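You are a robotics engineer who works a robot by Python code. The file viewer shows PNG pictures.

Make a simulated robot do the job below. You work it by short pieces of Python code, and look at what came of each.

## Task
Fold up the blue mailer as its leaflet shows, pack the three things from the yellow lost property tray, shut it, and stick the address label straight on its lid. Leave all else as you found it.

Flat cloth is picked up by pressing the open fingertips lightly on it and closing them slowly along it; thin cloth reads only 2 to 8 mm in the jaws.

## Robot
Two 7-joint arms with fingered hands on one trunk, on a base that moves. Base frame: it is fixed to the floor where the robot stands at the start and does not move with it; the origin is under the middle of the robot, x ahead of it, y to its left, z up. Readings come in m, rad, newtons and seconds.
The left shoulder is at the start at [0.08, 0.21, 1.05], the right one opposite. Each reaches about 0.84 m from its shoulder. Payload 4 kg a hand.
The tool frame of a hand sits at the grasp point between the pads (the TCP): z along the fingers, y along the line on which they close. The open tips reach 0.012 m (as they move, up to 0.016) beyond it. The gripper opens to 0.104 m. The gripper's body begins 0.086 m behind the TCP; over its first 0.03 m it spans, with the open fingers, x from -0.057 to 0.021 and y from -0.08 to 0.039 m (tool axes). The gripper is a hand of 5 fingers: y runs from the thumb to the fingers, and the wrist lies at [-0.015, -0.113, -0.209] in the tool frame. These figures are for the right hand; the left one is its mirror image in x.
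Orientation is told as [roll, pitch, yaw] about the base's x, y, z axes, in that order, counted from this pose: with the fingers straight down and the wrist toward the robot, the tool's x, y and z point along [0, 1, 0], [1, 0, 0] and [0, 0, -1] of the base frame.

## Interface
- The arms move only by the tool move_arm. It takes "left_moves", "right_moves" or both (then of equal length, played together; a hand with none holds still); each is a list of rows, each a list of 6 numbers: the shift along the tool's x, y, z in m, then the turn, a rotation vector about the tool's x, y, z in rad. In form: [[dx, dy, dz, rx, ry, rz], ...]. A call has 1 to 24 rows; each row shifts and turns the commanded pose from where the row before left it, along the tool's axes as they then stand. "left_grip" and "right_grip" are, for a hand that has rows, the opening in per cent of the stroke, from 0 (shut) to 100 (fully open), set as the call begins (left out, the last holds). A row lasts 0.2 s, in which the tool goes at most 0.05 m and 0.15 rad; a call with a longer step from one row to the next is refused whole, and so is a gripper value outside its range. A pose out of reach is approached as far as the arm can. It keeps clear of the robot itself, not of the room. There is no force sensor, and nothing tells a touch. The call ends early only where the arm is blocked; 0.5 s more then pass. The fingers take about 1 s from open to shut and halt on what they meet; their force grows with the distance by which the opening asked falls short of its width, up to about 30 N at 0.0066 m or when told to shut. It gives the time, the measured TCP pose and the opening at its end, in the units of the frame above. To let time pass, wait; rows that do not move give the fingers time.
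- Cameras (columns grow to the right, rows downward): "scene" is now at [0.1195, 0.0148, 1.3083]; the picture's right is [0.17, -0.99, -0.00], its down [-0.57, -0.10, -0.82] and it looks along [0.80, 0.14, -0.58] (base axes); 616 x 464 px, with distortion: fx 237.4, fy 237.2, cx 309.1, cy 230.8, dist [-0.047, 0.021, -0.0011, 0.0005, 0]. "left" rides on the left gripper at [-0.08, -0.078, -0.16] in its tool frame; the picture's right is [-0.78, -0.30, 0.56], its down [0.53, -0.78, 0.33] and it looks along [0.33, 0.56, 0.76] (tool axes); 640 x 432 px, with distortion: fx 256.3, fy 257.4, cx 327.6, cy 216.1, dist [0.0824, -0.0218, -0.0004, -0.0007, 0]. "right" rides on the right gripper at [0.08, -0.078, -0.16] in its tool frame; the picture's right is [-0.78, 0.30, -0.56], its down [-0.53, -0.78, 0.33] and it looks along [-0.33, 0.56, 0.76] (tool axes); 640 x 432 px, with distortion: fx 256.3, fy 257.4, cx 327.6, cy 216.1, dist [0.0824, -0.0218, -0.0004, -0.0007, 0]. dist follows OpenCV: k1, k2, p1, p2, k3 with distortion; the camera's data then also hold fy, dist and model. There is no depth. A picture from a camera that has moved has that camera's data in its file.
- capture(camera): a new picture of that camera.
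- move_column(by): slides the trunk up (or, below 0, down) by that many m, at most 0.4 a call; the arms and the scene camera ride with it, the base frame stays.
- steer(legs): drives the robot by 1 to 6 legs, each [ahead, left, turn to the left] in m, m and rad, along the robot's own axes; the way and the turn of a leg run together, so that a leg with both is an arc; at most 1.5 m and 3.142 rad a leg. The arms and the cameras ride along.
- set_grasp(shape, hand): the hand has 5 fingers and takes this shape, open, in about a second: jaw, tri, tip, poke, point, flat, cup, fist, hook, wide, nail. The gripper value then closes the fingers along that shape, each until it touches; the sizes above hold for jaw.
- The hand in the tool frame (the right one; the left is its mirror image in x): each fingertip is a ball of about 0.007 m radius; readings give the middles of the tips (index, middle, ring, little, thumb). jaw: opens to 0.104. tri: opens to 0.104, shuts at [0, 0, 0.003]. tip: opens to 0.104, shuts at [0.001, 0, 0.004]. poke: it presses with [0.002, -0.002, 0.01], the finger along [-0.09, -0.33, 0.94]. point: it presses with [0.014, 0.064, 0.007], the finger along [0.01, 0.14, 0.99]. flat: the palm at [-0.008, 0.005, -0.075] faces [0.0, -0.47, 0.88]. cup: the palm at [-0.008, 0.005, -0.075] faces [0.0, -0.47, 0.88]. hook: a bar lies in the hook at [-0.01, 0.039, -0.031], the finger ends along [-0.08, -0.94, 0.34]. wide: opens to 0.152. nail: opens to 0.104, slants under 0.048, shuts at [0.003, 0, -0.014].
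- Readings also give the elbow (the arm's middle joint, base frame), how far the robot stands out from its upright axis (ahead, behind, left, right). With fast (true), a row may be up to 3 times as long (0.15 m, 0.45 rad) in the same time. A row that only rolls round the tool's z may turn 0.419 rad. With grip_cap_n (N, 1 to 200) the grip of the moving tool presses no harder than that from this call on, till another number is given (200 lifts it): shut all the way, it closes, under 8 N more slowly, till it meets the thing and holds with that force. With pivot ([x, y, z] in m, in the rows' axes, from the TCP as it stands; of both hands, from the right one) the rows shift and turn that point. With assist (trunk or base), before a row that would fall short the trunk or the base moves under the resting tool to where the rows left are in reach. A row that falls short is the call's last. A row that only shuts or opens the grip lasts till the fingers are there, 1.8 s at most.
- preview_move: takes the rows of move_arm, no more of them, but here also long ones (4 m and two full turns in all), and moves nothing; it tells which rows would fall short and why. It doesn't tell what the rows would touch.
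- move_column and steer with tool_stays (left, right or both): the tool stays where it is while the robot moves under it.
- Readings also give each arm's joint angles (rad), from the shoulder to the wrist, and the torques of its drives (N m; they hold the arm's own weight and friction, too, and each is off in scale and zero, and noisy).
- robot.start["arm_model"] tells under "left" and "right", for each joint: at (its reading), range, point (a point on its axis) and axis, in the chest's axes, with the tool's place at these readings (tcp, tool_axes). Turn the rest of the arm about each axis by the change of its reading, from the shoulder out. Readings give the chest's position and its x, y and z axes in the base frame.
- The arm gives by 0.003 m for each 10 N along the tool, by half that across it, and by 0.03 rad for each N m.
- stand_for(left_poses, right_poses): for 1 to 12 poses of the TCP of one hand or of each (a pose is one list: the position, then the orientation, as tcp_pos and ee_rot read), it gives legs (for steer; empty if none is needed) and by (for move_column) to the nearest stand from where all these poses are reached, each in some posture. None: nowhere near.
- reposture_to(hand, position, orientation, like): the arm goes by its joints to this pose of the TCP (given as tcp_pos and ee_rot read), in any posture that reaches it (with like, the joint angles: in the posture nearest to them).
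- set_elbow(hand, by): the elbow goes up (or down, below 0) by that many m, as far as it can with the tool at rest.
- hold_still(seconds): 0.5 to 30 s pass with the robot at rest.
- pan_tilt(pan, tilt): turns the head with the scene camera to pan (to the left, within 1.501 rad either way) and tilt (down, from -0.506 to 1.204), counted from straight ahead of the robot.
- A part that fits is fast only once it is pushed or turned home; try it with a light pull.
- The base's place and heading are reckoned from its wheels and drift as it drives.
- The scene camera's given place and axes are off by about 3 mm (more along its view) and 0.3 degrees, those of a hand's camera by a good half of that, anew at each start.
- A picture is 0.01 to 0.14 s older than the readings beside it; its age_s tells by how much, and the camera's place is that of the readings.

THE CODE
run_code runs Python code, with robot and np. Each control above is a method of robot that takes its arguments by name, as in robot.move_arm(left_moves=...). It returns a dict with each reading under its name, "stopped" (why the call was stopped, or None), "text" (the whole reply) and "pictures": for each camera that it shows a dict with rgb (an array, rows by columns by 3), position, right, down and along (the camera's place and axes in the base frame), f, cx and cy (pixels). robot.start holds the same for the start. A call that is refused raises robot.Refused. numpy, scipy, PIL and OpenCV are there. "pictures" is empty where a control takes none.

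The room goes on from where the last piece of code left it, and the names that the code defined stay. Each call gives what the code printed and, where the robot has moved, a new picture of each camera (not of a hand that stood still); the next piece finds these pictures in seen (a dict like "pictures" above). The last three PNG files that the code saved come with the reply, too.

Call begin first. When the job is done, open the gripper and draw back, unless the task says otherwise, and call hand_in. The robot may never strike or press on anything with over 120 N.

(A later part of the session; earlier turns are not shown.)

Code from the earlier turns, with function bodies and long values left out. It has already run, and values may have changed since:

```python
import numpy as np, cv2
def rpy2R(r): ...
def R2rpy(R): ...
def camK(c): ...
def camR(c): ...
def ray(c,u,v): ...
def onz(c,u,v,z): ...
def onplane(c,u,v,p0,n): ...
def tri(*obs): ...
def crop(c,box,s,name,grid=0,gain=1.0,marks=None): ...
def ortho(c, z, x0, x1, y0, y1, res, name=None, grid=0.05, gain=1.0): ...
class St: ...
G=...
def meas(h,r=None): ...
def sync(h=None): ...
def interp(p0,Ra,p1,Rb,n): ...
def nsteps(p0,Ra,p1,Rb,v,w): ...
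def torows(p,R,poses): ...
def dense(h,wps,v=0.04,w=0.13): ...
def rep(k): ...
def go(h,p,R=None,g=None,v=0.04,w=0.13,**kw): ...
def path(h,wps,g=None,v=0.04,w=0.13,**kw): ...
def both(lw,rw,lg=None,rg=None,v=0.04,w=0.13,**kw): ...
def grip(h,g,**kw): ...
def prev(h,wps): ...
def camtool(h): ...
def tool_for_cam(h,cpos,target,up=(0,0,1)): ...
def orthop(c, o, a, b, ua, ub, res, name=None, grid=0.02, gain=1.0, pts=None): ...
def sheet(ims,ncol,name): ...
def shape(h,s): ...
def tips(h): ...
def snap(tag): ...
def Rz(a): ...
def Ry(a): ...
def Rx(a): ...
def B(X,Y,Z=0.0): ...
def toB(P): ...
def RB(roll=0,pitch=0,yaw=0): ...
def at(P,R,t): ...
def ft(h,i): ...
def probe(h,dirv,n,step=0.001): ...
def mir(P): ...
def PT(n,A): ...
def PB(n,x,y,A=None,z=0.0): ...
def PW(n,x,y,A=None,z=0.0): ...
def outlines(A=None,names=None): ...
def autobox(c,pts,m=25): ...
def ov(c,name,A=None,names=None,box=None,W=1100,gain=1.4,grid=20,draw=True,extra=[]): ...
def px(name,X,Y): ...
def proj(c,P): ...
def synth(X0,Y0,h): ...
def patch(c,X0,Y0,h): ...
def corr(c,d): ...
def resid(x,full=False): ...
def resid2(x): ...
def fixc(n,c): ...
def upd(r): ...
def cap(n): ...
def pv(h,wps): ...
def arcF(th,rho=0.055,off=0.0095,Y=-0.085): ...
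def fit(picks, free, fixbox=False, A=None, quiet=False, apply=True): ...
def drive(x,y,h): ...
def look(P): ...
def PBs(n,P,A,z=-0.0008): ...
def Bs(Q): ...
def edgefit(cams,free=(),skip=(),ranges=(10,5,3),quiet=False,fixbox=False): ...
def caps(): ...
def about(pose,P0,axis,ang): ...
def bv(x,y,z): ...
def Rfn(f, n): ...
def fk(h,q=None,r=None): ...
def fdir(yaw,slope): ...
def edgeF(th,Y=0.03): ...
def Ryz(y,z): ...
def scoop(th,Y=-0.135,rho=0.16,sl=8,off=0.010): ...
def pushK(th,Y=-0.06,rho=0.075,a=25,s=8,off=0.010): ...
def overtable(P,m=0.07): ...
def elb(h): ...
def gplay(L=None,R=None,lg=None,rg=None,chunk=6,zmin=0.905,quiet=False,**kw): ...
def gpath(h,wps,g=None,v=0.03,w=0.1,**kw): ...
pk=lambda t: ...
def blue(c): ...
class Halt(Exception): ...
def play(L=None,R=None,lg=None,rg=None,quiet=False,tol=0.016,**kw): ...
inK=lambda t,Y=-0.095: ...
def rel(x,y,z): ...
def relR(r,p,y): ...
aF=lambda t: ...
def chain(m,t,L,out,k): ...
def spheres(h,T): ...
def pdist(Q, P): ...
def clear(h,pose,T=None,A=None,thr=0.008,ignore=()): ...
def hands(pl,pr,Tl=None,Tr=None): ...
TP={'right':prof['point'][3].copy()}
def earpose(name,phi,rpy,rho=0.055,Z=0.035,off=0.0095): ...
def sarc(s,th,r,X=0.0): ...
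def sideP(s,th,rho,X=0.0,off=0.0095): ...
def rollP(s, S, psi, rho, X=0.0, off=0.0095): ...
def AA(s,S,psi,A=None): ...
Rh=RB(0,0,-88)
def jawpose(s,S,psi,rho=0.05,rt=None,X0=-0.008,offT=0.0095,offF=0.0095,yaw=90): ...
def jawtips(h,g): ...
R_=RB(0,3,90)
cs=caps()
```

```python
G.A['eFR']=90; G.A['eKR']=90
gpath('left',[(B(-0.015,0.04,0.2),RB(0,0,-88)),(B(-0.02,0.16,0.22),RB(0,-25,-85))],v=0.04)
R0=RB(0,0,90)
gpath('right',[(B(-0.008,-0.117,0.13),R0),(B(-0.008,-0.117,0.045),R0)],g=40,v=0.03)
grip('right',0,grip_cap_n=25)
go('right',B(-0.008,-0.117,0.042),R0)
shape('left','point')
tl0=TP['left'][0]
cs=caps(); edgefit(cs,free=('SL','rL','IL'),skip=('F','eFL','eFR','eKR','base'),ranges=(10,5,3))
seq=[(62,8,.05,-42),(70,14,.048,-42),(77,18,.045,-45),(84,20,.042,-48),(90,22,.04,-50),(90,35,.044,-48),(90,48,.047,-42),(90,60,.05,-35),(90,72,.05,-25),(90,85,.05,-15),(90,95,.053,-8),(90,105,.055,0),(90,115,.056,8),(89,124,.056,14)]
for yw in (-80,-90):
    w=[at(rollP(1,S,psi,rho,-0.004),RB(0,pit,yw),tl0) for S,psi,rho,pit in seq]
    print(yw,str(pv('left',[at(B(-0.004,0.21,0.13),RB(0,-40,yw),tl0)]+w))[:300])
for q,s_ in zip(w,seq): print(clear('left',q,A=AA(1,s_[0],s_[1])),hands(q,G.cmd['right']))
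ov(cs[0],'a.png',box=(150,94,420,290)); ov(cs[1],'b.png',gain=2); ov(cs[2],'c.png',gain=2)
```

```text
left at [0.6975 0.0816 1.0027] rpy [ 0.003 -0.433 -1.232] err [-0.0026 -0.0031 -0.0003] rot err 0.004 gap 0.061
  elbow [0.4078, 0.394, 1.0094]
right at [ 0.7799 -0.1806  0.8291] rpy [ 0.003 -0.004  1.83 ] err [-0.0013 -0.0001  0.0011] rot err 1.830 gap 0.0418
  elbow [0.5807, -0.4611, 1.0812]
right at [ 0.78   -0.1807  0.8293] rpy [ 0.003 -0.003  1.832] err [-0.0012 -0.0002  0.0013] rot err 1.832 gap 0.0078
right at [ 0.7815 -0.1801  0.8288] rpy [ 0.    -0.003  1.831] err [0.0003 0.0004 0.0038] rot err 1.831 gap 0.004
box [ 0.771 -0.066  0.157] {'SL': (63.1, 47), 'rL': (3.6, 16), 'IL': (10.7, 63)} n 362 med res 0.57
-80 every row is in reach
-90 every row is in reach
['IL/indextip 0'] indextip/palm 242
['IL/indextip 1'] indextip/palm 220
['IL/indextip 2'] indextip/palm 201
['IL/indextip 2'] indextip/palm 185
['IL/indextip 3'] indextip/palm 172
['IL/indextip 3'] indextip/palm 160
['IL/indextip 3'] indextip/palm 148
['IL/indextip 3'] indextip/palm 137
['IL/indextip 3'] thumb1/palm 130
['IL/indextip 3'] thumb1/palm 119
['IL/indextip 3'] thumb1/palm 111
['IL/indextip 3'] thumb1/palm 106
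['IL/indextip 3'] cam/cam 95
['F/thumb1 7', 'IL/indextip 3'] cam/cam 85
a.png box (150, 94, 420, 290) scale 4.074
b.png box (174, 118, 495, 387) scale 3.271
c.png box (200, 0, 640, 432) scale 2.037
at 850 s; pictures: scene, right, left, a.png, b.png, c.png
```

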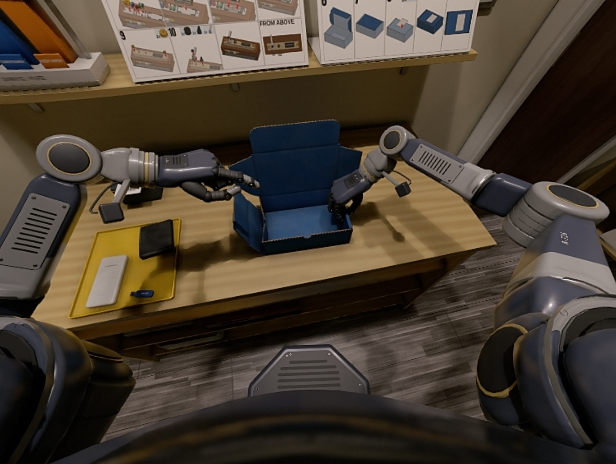

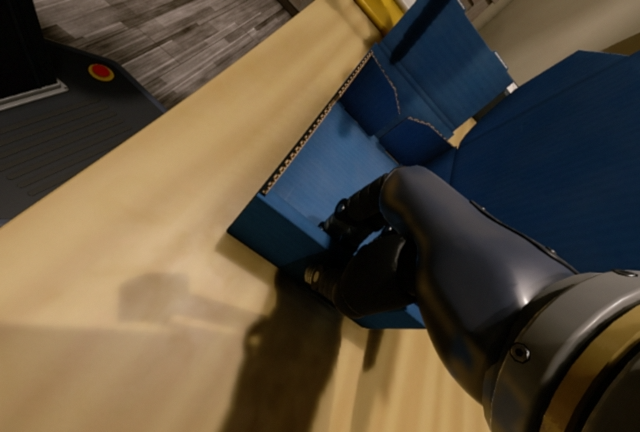

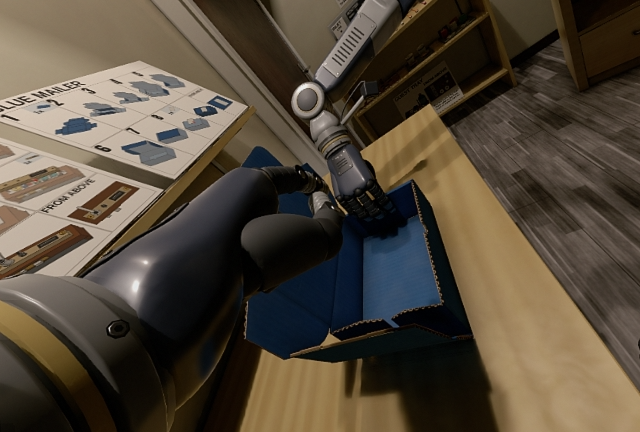

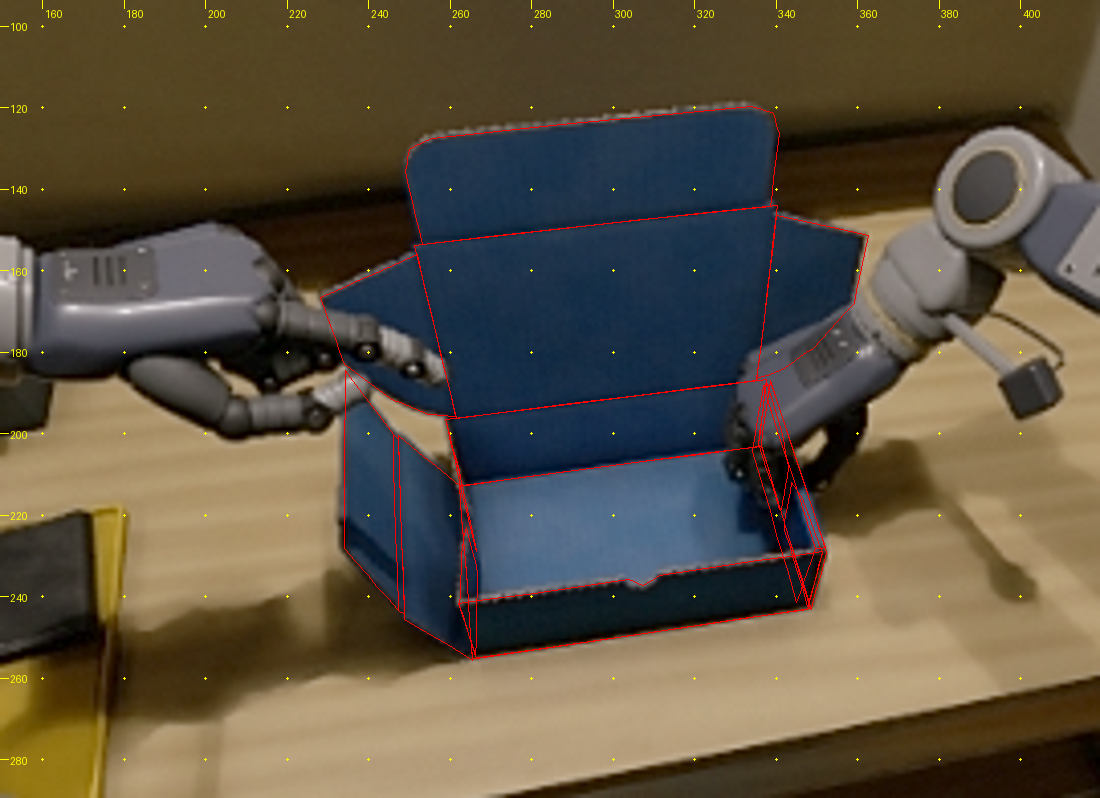

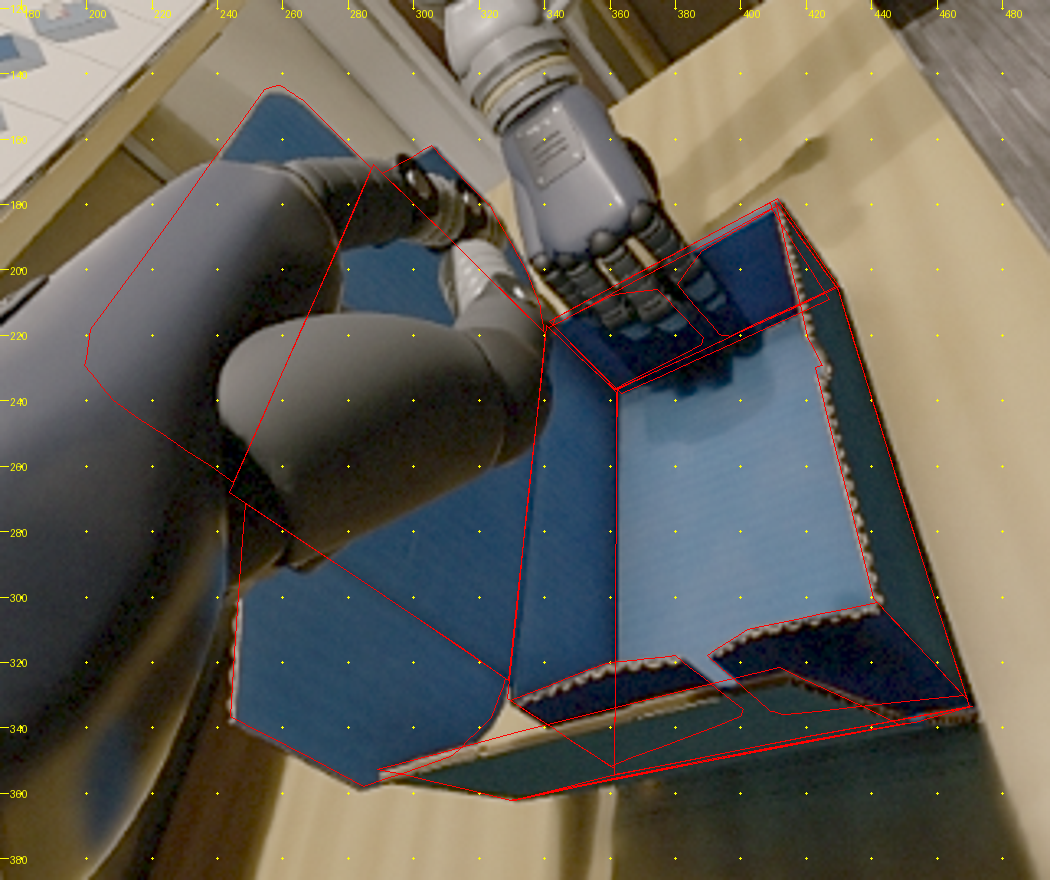

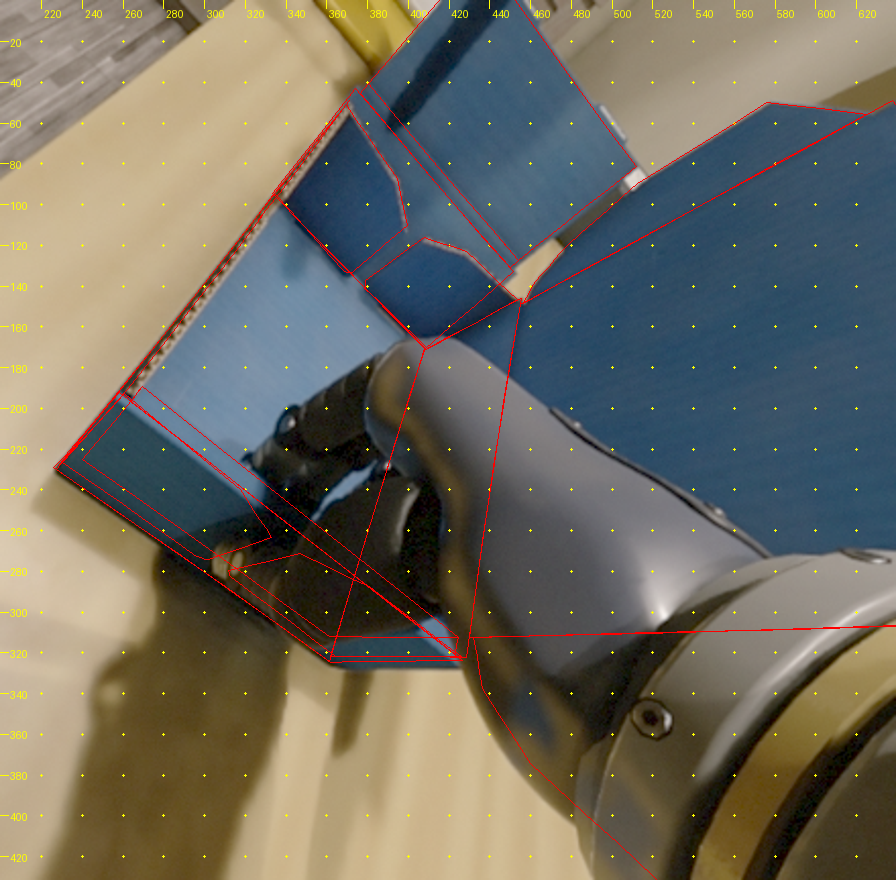

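```python
R0=np.array([[0,1,0],[1,0,0],[0,0,-1]],float)
rep('right'); rep('left')
print(np.round([toB(t) for t in tips('right')],4))
cs=caps(); edgefit(cs,free=('SL','rL','IL'),skip=('F','eFL','eFR','eKR','base'),ranges=(6,4,3))
for yw in (-80,-90):
    w=[at(rollP(1,S,psi,rho,-0.004),RB(0,pit,yw),tl0) for S,psi,rho,pit in seq]
    print(yw,str(pv('left',[at(B(-0.004,0.21,0.13),RB(0,-40,yw),tl0)]+w))[:300])
yw=-80
w=[at(rollP(1,S,psi,rho,-0.004),RB(0,pit,yw),tl0) for S,psi,rho,pit in seq]
for q,s_ in zip(w,seq): print(clear('left',q,A=AA(1,s_[0],s_[1])),hands(q,G.cmd['right']))
ov(cs[1],'b.png',gain=2)
```

```text
right at [ 0.7812 -0.1798  0.8288] rpy [ 0.001 -0.003  1.831] err [0.     0.0007 0.0038] rot err 0.008 gap 0.0034
left at [0.6968 0.0833 1.002 ] rpy [ 0.003 -0.438 -1.233] err [-0.0033 -0.0014 -0.001 ] rot err 0.003 gap 0.0002
[[-0.0184 -0.1067  0.0419]
 [ 0.0021 -0.1063  0.0426]
 [ 0.0188 -0.1062  0.0467]
 [ 0.0327 -0.1055  0.0577]
 [-0.0089 -0.1253  0.0441]]
box [ 0.771  -0.066   0.1569] {'SL': (63.1, 47), 'rL': (3.4, 15), 'IL': (10.9, 64)} n 364 med res 0.56
-80 every row is in reach
-90 every row is in reach
['IL/indextip -2'] indextip/palm 240
['IL/indextip -1'] indextip/palm 218
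['IL/indextip 0'] indextip/palm 199
['IL/indextip 1'] indextip/palm 183
['IL/indextip 2'] indextip/palm 170
['IL/indextip 2'] indextip/palm 158
['IL/indextip 3'] indextip/palm 146
['IL/indextip 3'] indextip/palm 135
['IL/indextip 3'] indextip/middle0 129
['IL/indextip 3'] index1/palm 123
['IL/indextip 3'] index1/middle0 117
['IL/indextip 4'] index1/middle0 111
['IL/indextip 4'] index0/palm 108
['IL/indextip 4'] index0/middle0 107
b.png box (174, 118, 495, 387) scale 3.271
at 850 s; pictures: scene, b.png
```

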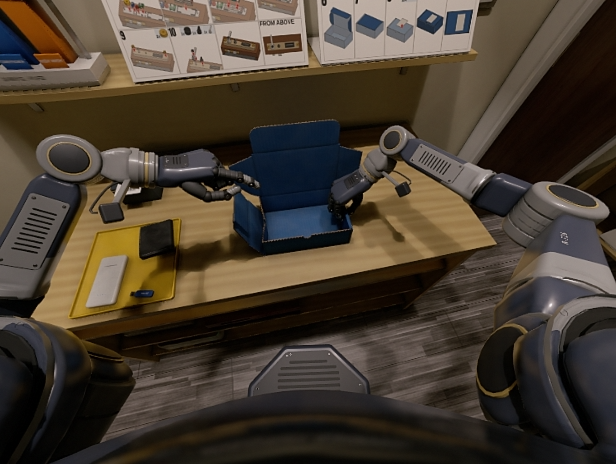

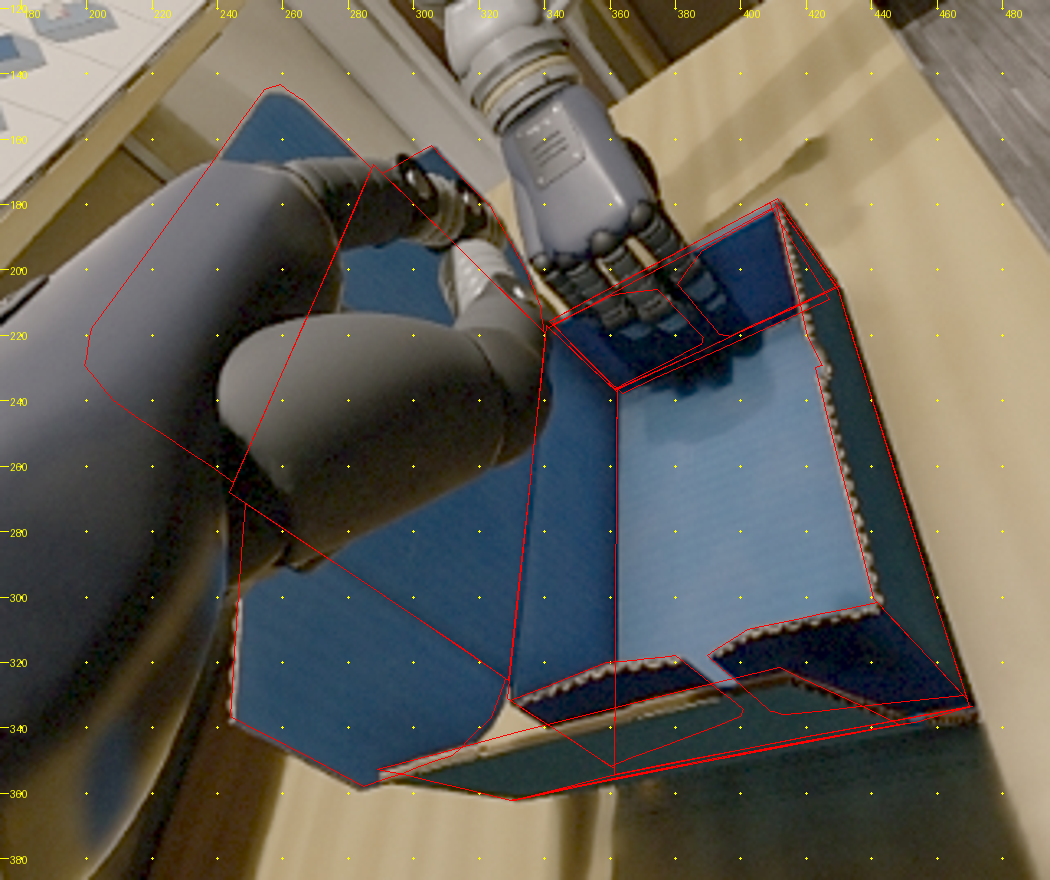

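```python
pm,Rm=meas('left'); tl0=Rm.T@(tips('left')[0]-pm); print(tl0,TP['left'][0])
w=[at(rollP(1,S,psi,rho,-0.004),RB(0,pit,yw),tl0) for S,psi,rho,pit in seq]
pre=[at(B(-0.004,0.215,0.22),RB(0,-33,yw),tl0),at(B(-0.004,0.205,0.115),RB(0,-40,yw),tl0)]
gpath('left',pre,v=0.04)
gpath('left',w[:5],v=0.02)
robot.hold_still(seconds=2)
gpath('left',w[5:10],v=0.015)
rep('right')
cs=caps(); G.A.update(AA(1,90,82))
edgefit(cs,free=('SL','rL','IL'),skip=('F','eFL','eFR','eKR','base'))
ov(cs[0],'a.png',box=(150,94,420,290),draw=False); ov(cs[1],'b.png',gain=2,draw=False); ov(cs[2],'c.png',box=(280,0,560,220),gain=2,draw=False)
```

```text
[-0.0143  0.0639 -0.0013] [-0.013  0.061  0.002]
left at [0.7304 0.185  0.8574] rpy [ 0.001 -0.7   -1.239] err [-0.0024 -0.001   0.0015] rot err 0.002 gap 0.0002
  elbow [0.375, 0.3358, 0.9305]
left at [0.749  0.0868 0.8555] rpy [-0.001 -0.875 -1.242] err [-0.0008 -0.0008  0.0018] rot err 0.004 gap 0.0961
  elbow [0.3848, 0.2943, 0.9017]
left elbow 0.902 -> 0.926
left at [0.7484 0.0602 0.8603] rpy [-0.003 -0.267 -1.242] err [-0.0017 -0.0021  0.003 ] rot err 0.007 gap 0.0
  elbow [0.4725, 0.3982, 1.0907]
right at [ 0.7795 -0.18    0.8288] rpy [ 0.003 -0.004  1.831] err [-0.0017  0.0005  0.0038] rot err 0.009 gap 0.0033
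box [ 0.7705 -0.0666  0.1579] {'SL': (88.2, 55), 'rL': (72.1, 47), 'IL': (6.5, 21)} n 345 med res 0.44
a.png box (150, 94, 420, 290) scale 4.074
b.png box (0, 0, 489, 354) scale 2.249
c.png box (280, 0, 560, 220) scale 3.929
at 861 s; pictures: scene, left, a.png, b.png, c.png
```

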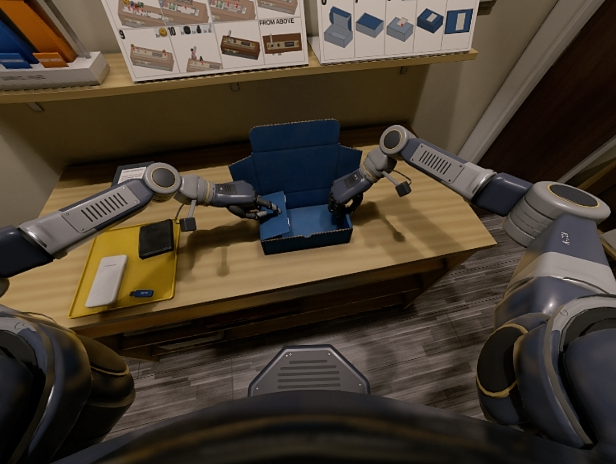

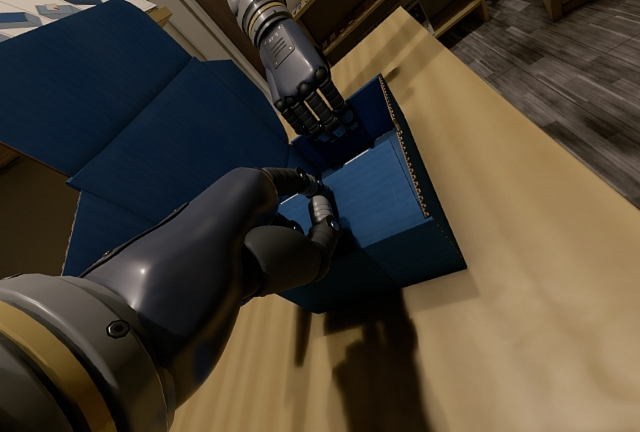

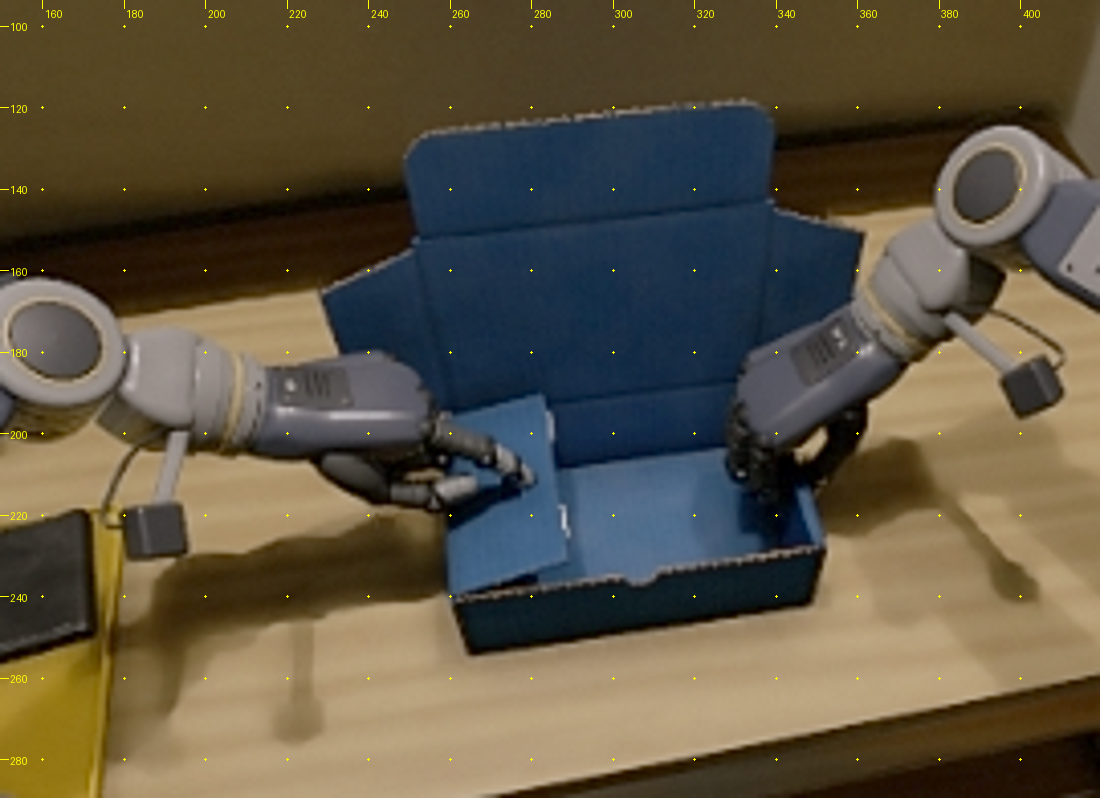

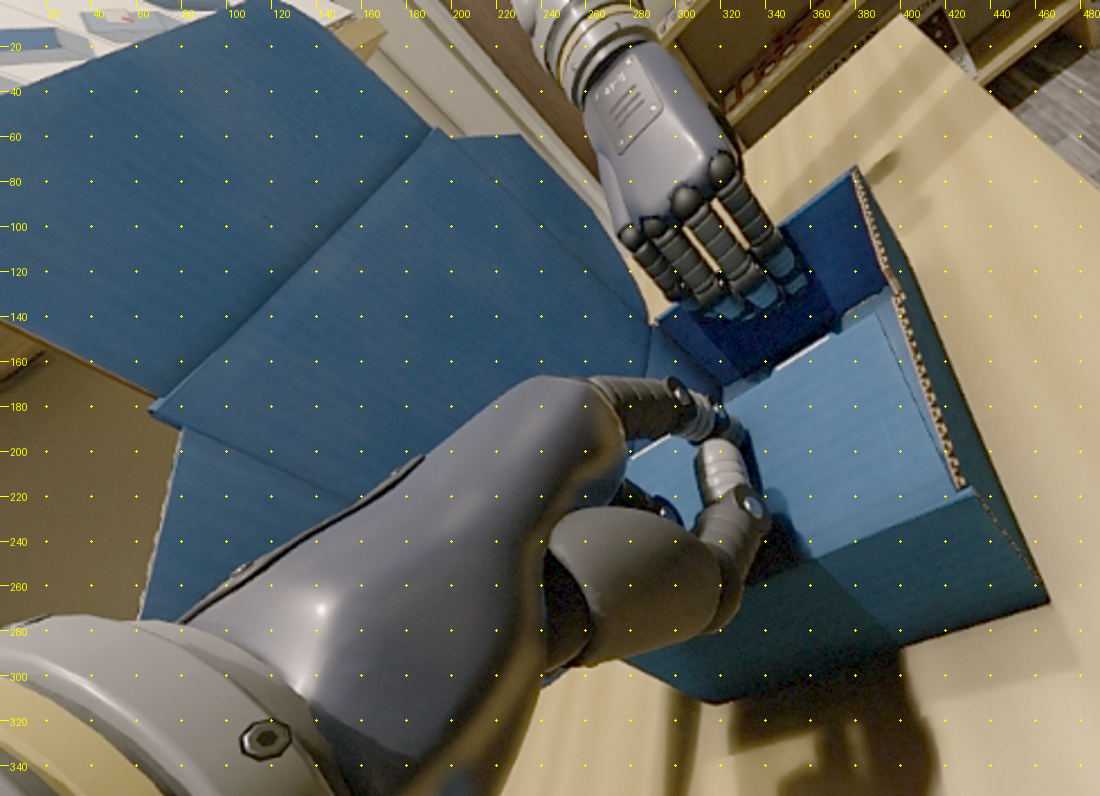

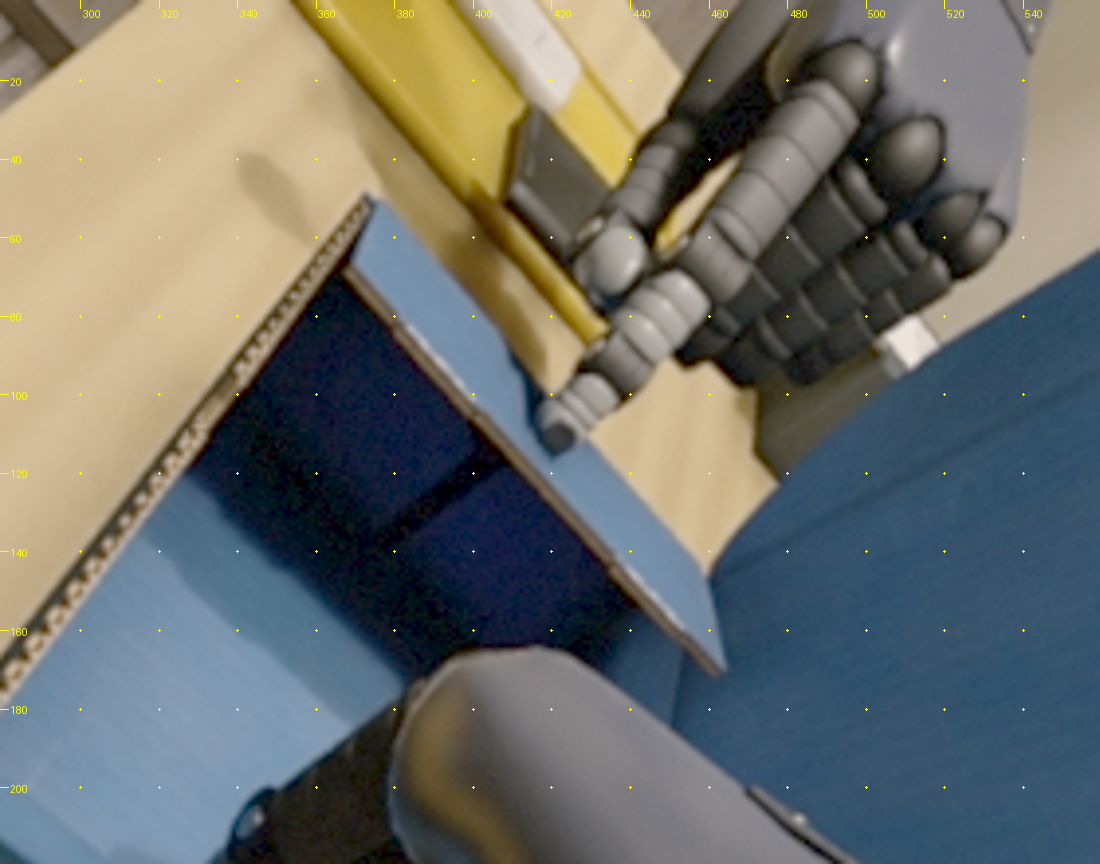

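```python
gpath('left',w[10:],v=0.012)
cs=caps(); ov(cs[2],'c.png',box=(280,0,560,220),gain=2,draw=False)
robot.hold_still(seconds=9)
seqb=[(90,110,.056,8),(88,95,.056,0),(84,80,.056,-8),(80,62,.056,-15)]
wb=[at(rollP(1,S,psi,rho,-0.004),RB(0,pit,yw),tl0) for S,psi,rho,pit in seqb]
wb.append(at(B(-0.004,0.14,0.2),RB(0,-20,-85),tl0))
gpath('left',wb,v=0.02)
shape('left','jaw')
cs=caps(); G.A.update(AA(1,69,92))
edgefit(cs,free=('SL','rL','IL'),skip=('F','eFL','eFR','eKR','base'),ranges=(10,6,4,3))
ov(cs[0],'a.png',box=(150,94,420,290)); ov(cs[1],'b.png',gain=2)
```

```text
left at [0.7495 0.0575 0.8535] rpy [-0.004  0.243 -1.242] err [-0.0008 -0.0026  0.0022] rot err 0.004 gap 0.0
  elbow [0.5618, 0.3266, 1.2104]
c.png box (280, 0, 560, 220) scale 3.929
left at [0.7419 0.1311 0.96  ] rpy [ 0.005 -0.349 -1.329] err [-0.0021 -0.0012  0.0001] rot err 0.005 gap 0.0
  elbow [0.4328, 0.4188, 1.1169]
box [ 0.7696 -0.066   0.1599] {'SL': (68.5, 36), 'rL': (22.1, 53), 'IL': (68.6, 54)} n 375 med res 0.39
a.png box (150, 94, 420, 290) scale 4.074
b.png box (164, 66, 500, 324) scale 3.274
at 879 s; pictures: scene, left, c.png, a.png, b.png
```

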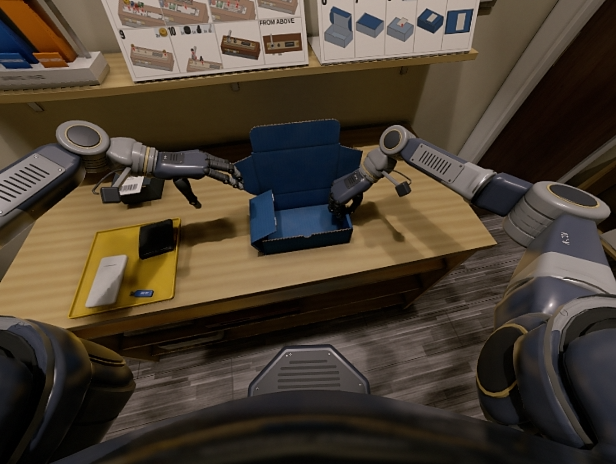

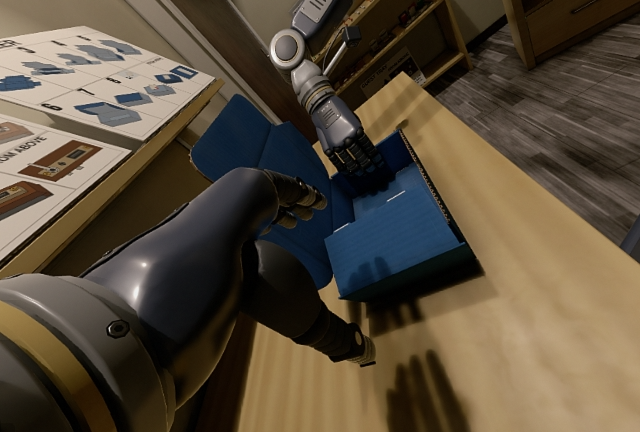

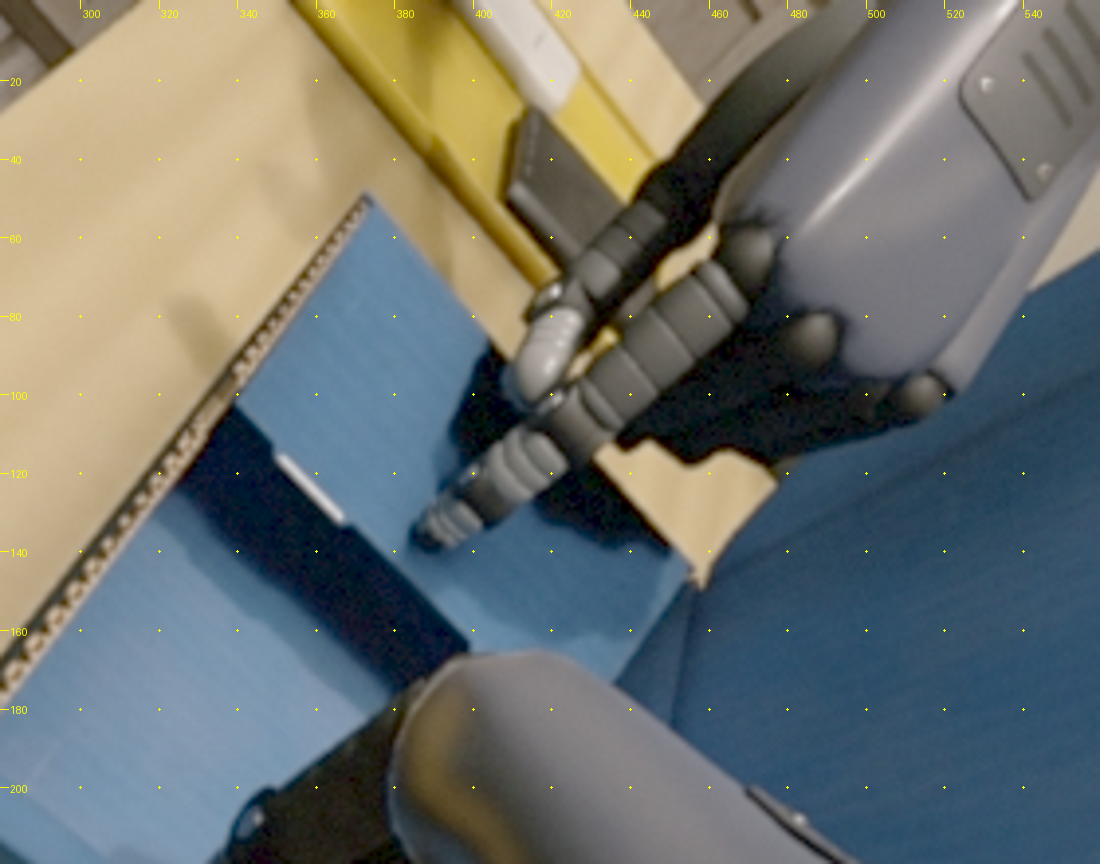

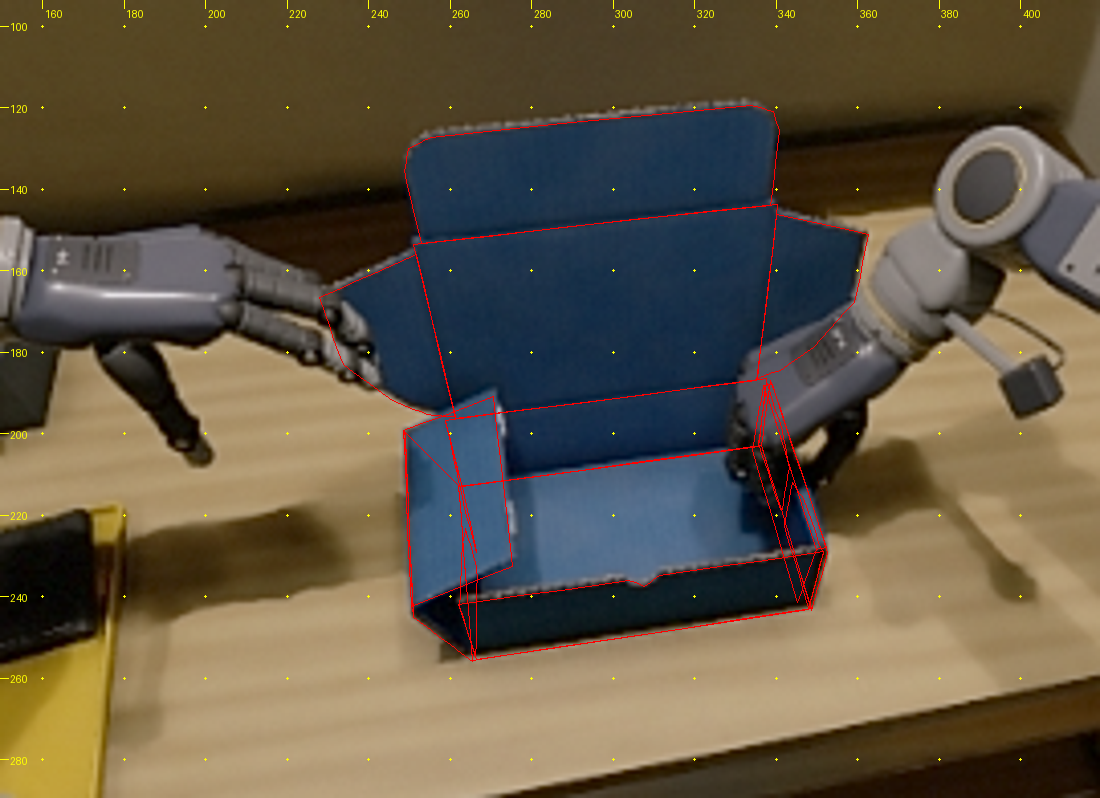

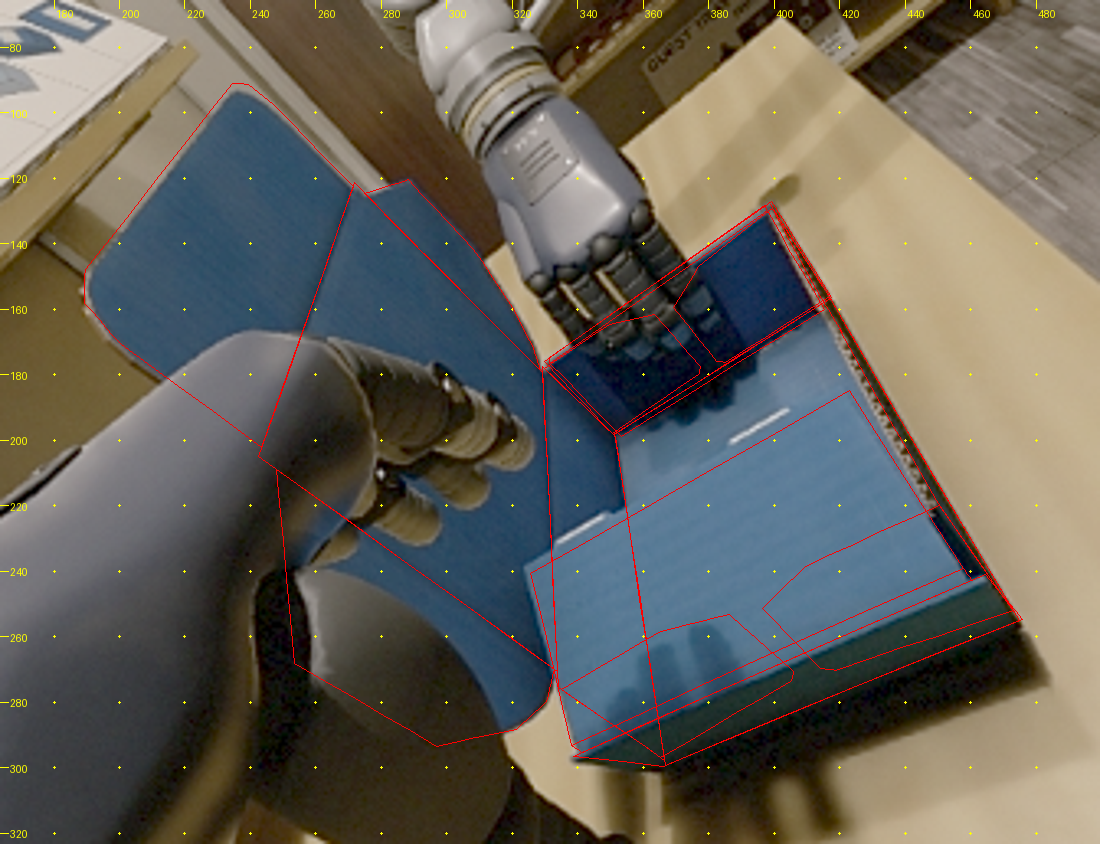

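```python
q,g,t=jawpose(1,68,91,offT=0.017,offF=0.017)
qb=(q[0]-q[1][:,2]*0.06,q[1])
print(pv('left',[qb,q]+[jawpose(1,S,psi)[0] for S,psi in [(80,92),(90,92),(90,118),(90,142),(90,163)]]))
grip('left',float(g),grip_cap_n=30)
gpath('left',[qb],v=0.03); gpath('left',[q],v=0.02)
q,g,t=jawpose(1,69,92); grip('left',float(g))
gpath('left',[jawpose(1,S,92)[0] for S in (74,80,85,89)],v=0.012,w=0.08)
print(np.round([toB(t) for t in tips('left')],4)[[0,1,4]].tolist())
for psi in (105,118,130,142,153,161):
    q,g,t=jawpose(1,90,psi,offT=0.009,offF=0.009); gpath('left',[q],g=float(g),v=0.012,w=0.08)
    print(psi,np.round([toB(t) for t in tips('left')],4)[[0,1,4]].tolist())
rep('right')
cs=caps(); G.A.update(AA(1,90,158))
ov(cs[0],'a.png',box=(150,94,420,290)); ov(cs[1],'b.png',gain=2,draw=False); ov(cs[2],'c.png',box=(280,0,560,220),gain=2.2,draw=False)
```

```text
every row is in reach
left at [0.7417 0.1308 0.96  ] rpy [ 0.004 -0.349 -1.326] err [-0.0023 -0.0015  0.0001] rot err 0.004 gap 0.068
left at [0.7322 0.1124 0.8996] rpy [ 0.003 -0.885 -1.411] err [-0.0008  0.0017 -0.0003] rot err 0.004 gap 0.0656
  elbow [0.405, 0.3622, 0.9674]
left at [0.7403 0.0636 0.862 ] rpy [ 0.001 -0.88  -1.409] err [-0.0001 -0.0013  0.0002] rot err 0.004 gap 0.0656
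  elbow [0.4177, 0.3386, 0.9453]
left at [0.7384 0.0648 0.8635] rpy [-0.002 -0.883 -1.409] err [-0.002  -0.0001  0.0017] rot err 0.001 gap 0.0543
left at [0.745  0.0314 0.8579] rpy [ 0.    -0.461 -1.413] err [-0.0007 -0.0008  0.0006] rot err 0.003 gap 0.0462
  elbow [0.4627, 0.3726, 1.0133]
[[-0.0157, 0.0731, 0.0837], [0.0021, 0.0716, 0.0843], [-0.0078, 0.1291, 0.0577]]
left at [0.7462 0.0269 0.852 ] rpy [ 0.004 -0.271 -1.413] err [ 0.0001 -0.0027  0.001 ] rot err 0.005 gap 0.0529
  elbow [0.4924, 0.374, 1.052]
105 [[-0.0147, 0.063, 0.0734], [0.0023, 0.0615, 0.0747], [-0.008, 0.128, 0.0568]]
left at [0.7446 0.0295 0.8462] rpy [-0.002 -0.095 -1.408] err [-0.0014 -0.0004  0.0011] rot err 0.006 gap 0.0393
  elbow [0.5206, 0.3692, 1.0914]
118 [[-0.0148, 0.0728, 0.0617], [0.0011, 0.0696, 0.062], [-0.0101, 0.1249, 0.0566]]
left at [0.7429 0.0294 0.8396] rpy [ 0.002  0.035 -1.411] err [-0.0029 -0.0019  0.0006] rot err 0.002 gap 0.0437
  elbow [0.5404, 0.3521, 1.1167]
130 [[-0.0169, 0.071, 0.0516], [0.0005, 0.0685, 0.0518], [-0.0111, 0.1288, 0.0545]]
left at [0.7432 0.0327 0.8314] rpy [ 0.002  0.035 -1.411] err [-0.0021 -0.0015  0.0016] rot err 0.003 gap 0.0388
  elbow [0.5366, 0.3573, 1.1109]
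142 [[-0.0158, 0.0754, 0.0436], [0.0004, 0.0741, 0.0433], [-0.0103, 0.1269, 0.0466]]
left at [0.7427 0.0354 0.8243] rpy [ 0.003  0.048 -1.409] err [-0.0021 -0.0023  0.0018] rot err 0.006 gap 0.0314
  elbow [0.5398, 0.3577, 1.1084]
153 [[-0.0162, 0.0849, 0.0373], [0.0005, 0.0825, 0.0372], [-0.0106, 0.1241, 0.0399]]
left at [0.744  0.0407 0.8206] rpy [ 0.001  0.053 -1.408] err [-0.0003  0.0002  0.0024] rot err 0.004 gap 0.0249
  elbow [0.54, 0.3575, 1.1102]
161 [[-0.0141, 0.093, 0.0333], [0.0034, 0.0918, 0.0337], [-0.0079, 0.125, 0.0361]]
right at [ 0.7811 -0.1811  0.8291] rpy [ 0.003 -0.001  1.826] err [-0.0001 -0.0006  0.0041] rot err 0.004 gap 0.0028
a.png box (150, 94, 420, 290) scale 4.074
b.png box (0, 0, 457, 432) scale 2.037
c.png box (280, 0, 560, 220) scale 3.929
at 894 s; pictures: scene, left, a.png, b.png, c.png
```

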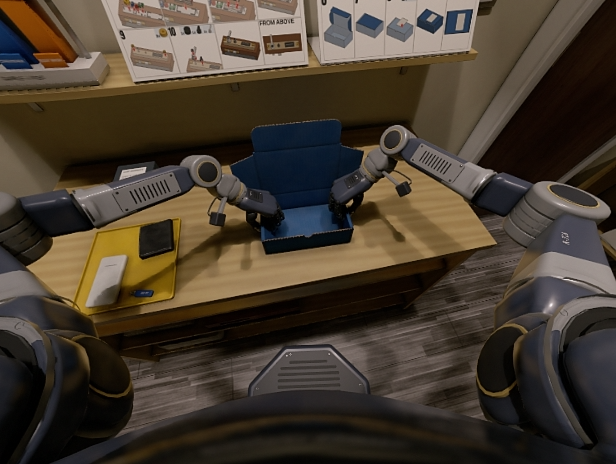

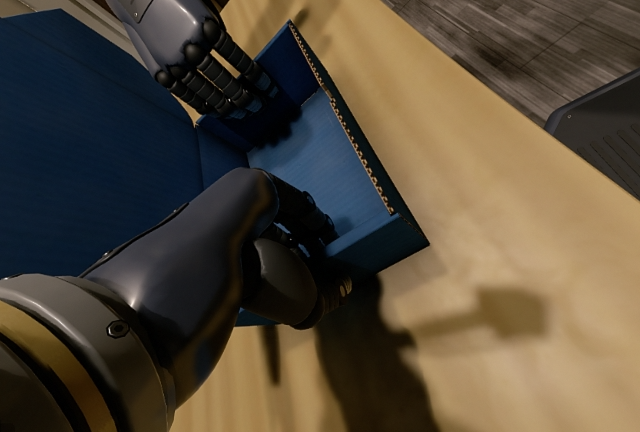

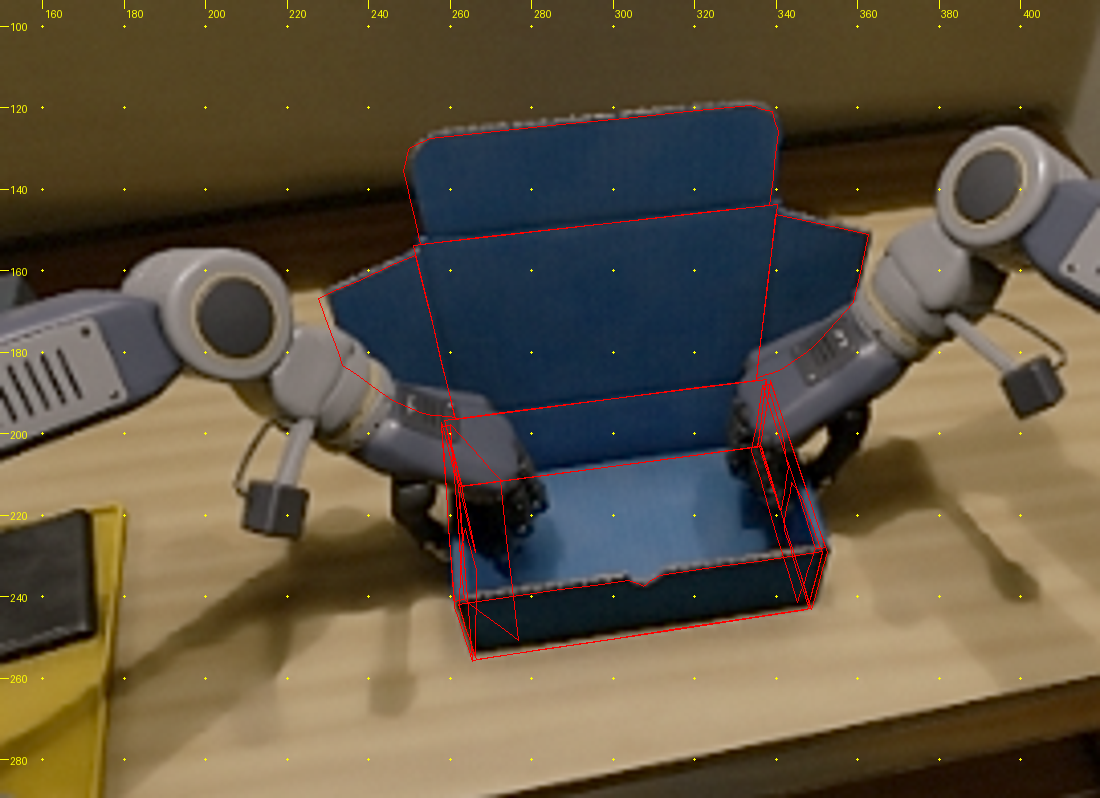

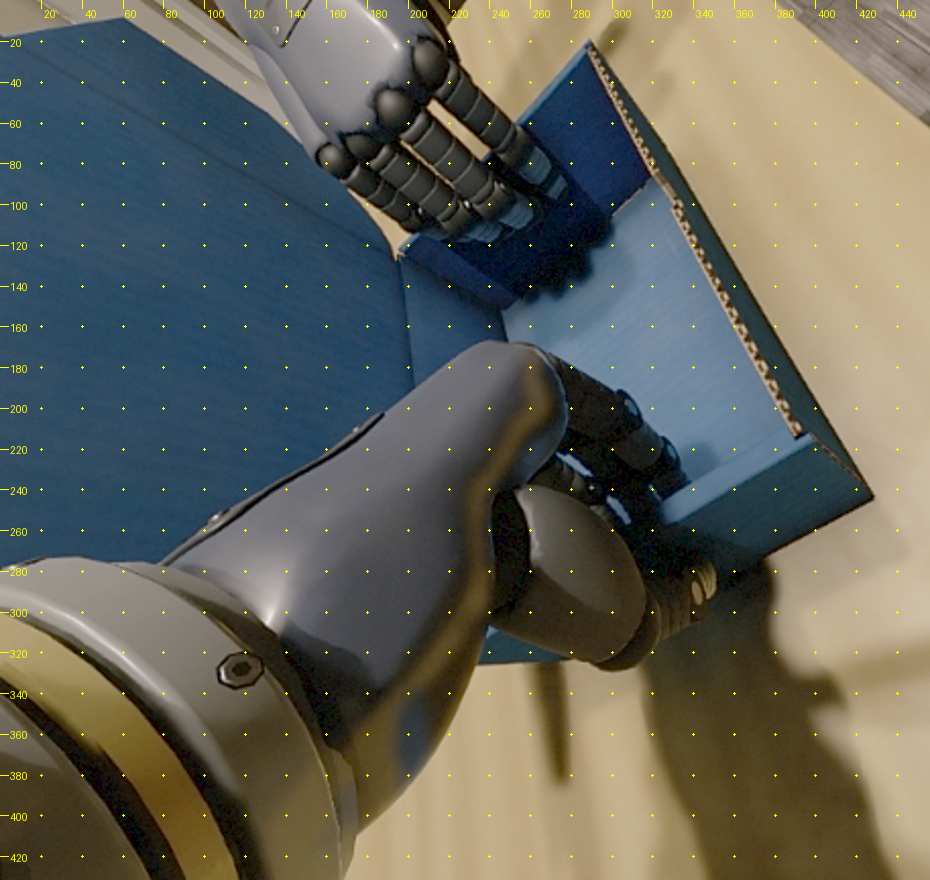

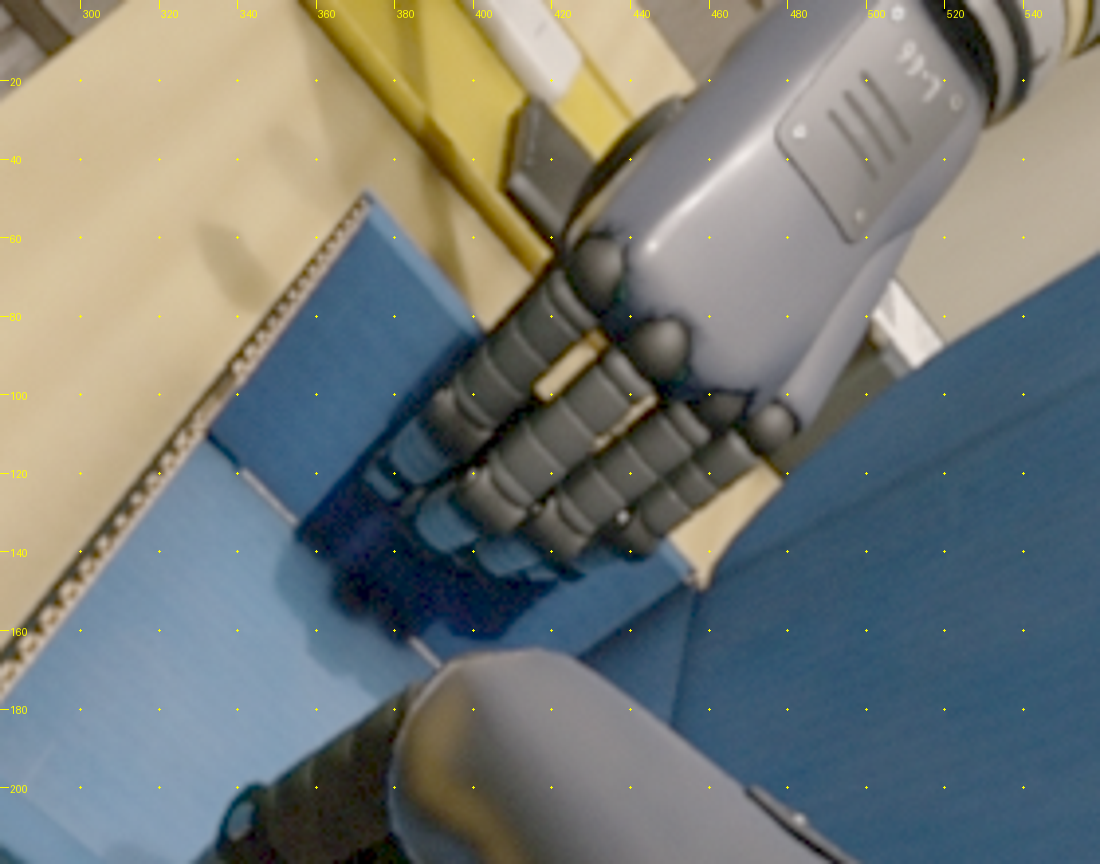

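```python
R_=RB(0,3,-90)
go('left',B(-0.008,0.112,0.037),R_,g=0,v=0.005)
for z,y in ((0.039,0.114),(0.041,0.115),(0.043,0.116)):
    go('left',B(-0.008,y,z),R_,v=0.005)
    print(z,np.round([toB(t) for t in tips('left')],4)[[0,1,4]].tolist())
rep('right')
cs=caps()
ov(cs[2],'c.png',box=(300,20,500,200),gain=2.5,draw=False)
```

```text
left at [0.7421 0.0409 0.821 ] rpy [ 0.    0.05 -1.41] err [-0.0018 -0.0024  0.001 ] rot err 0.003 gap 0.0225
left at [0.7424 0.0426 0.8225] rpy [ 0.002  0.047 -1.412] err [-0.0012 -0.0026  0.0005] rot err 0.006 gap 0.0197
0.039 [[-0.0142, 0.0956, 0.036], [0.0012, 0.0947, 0.0367], [-0.0096, 0.1259, 0.0383]]
left at [0.7413 0.044  0.8243] rpy [ 0.001  0.052 -1.415] err [-0.0021 -0.0022  0.0003] rot err 0.004 gap 0.0187
0.041 [[-0.0151, 0.0972, 0.0378], [0.0003, 0.0962, 0.0384], [-0.0102, 0.1262, 0.0398]]
left at [0.7419 0.0449 0.8262] rpy [ 0.     0.05  -1.414] err [-0.0013 -0.0023  0.0002] rot err 0.004 gap 0.0187
0.043 [[-0.0163, 0.0973, 0.0396], [0.0011, 0.097, 0.0404], [-0.0095, 0.127, 0.0417]]
right at [ 0.7803 -0.181   0.8284] rpy [ 0.002 -0.005  1.83 ] err [-0.0009 -0.0005  0.0034] rot err 0.008 gap 0.0023
c.png box (300, 20, 500, 200) scale 4.889
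at 897 s; pictures: scene, left, c.png
```

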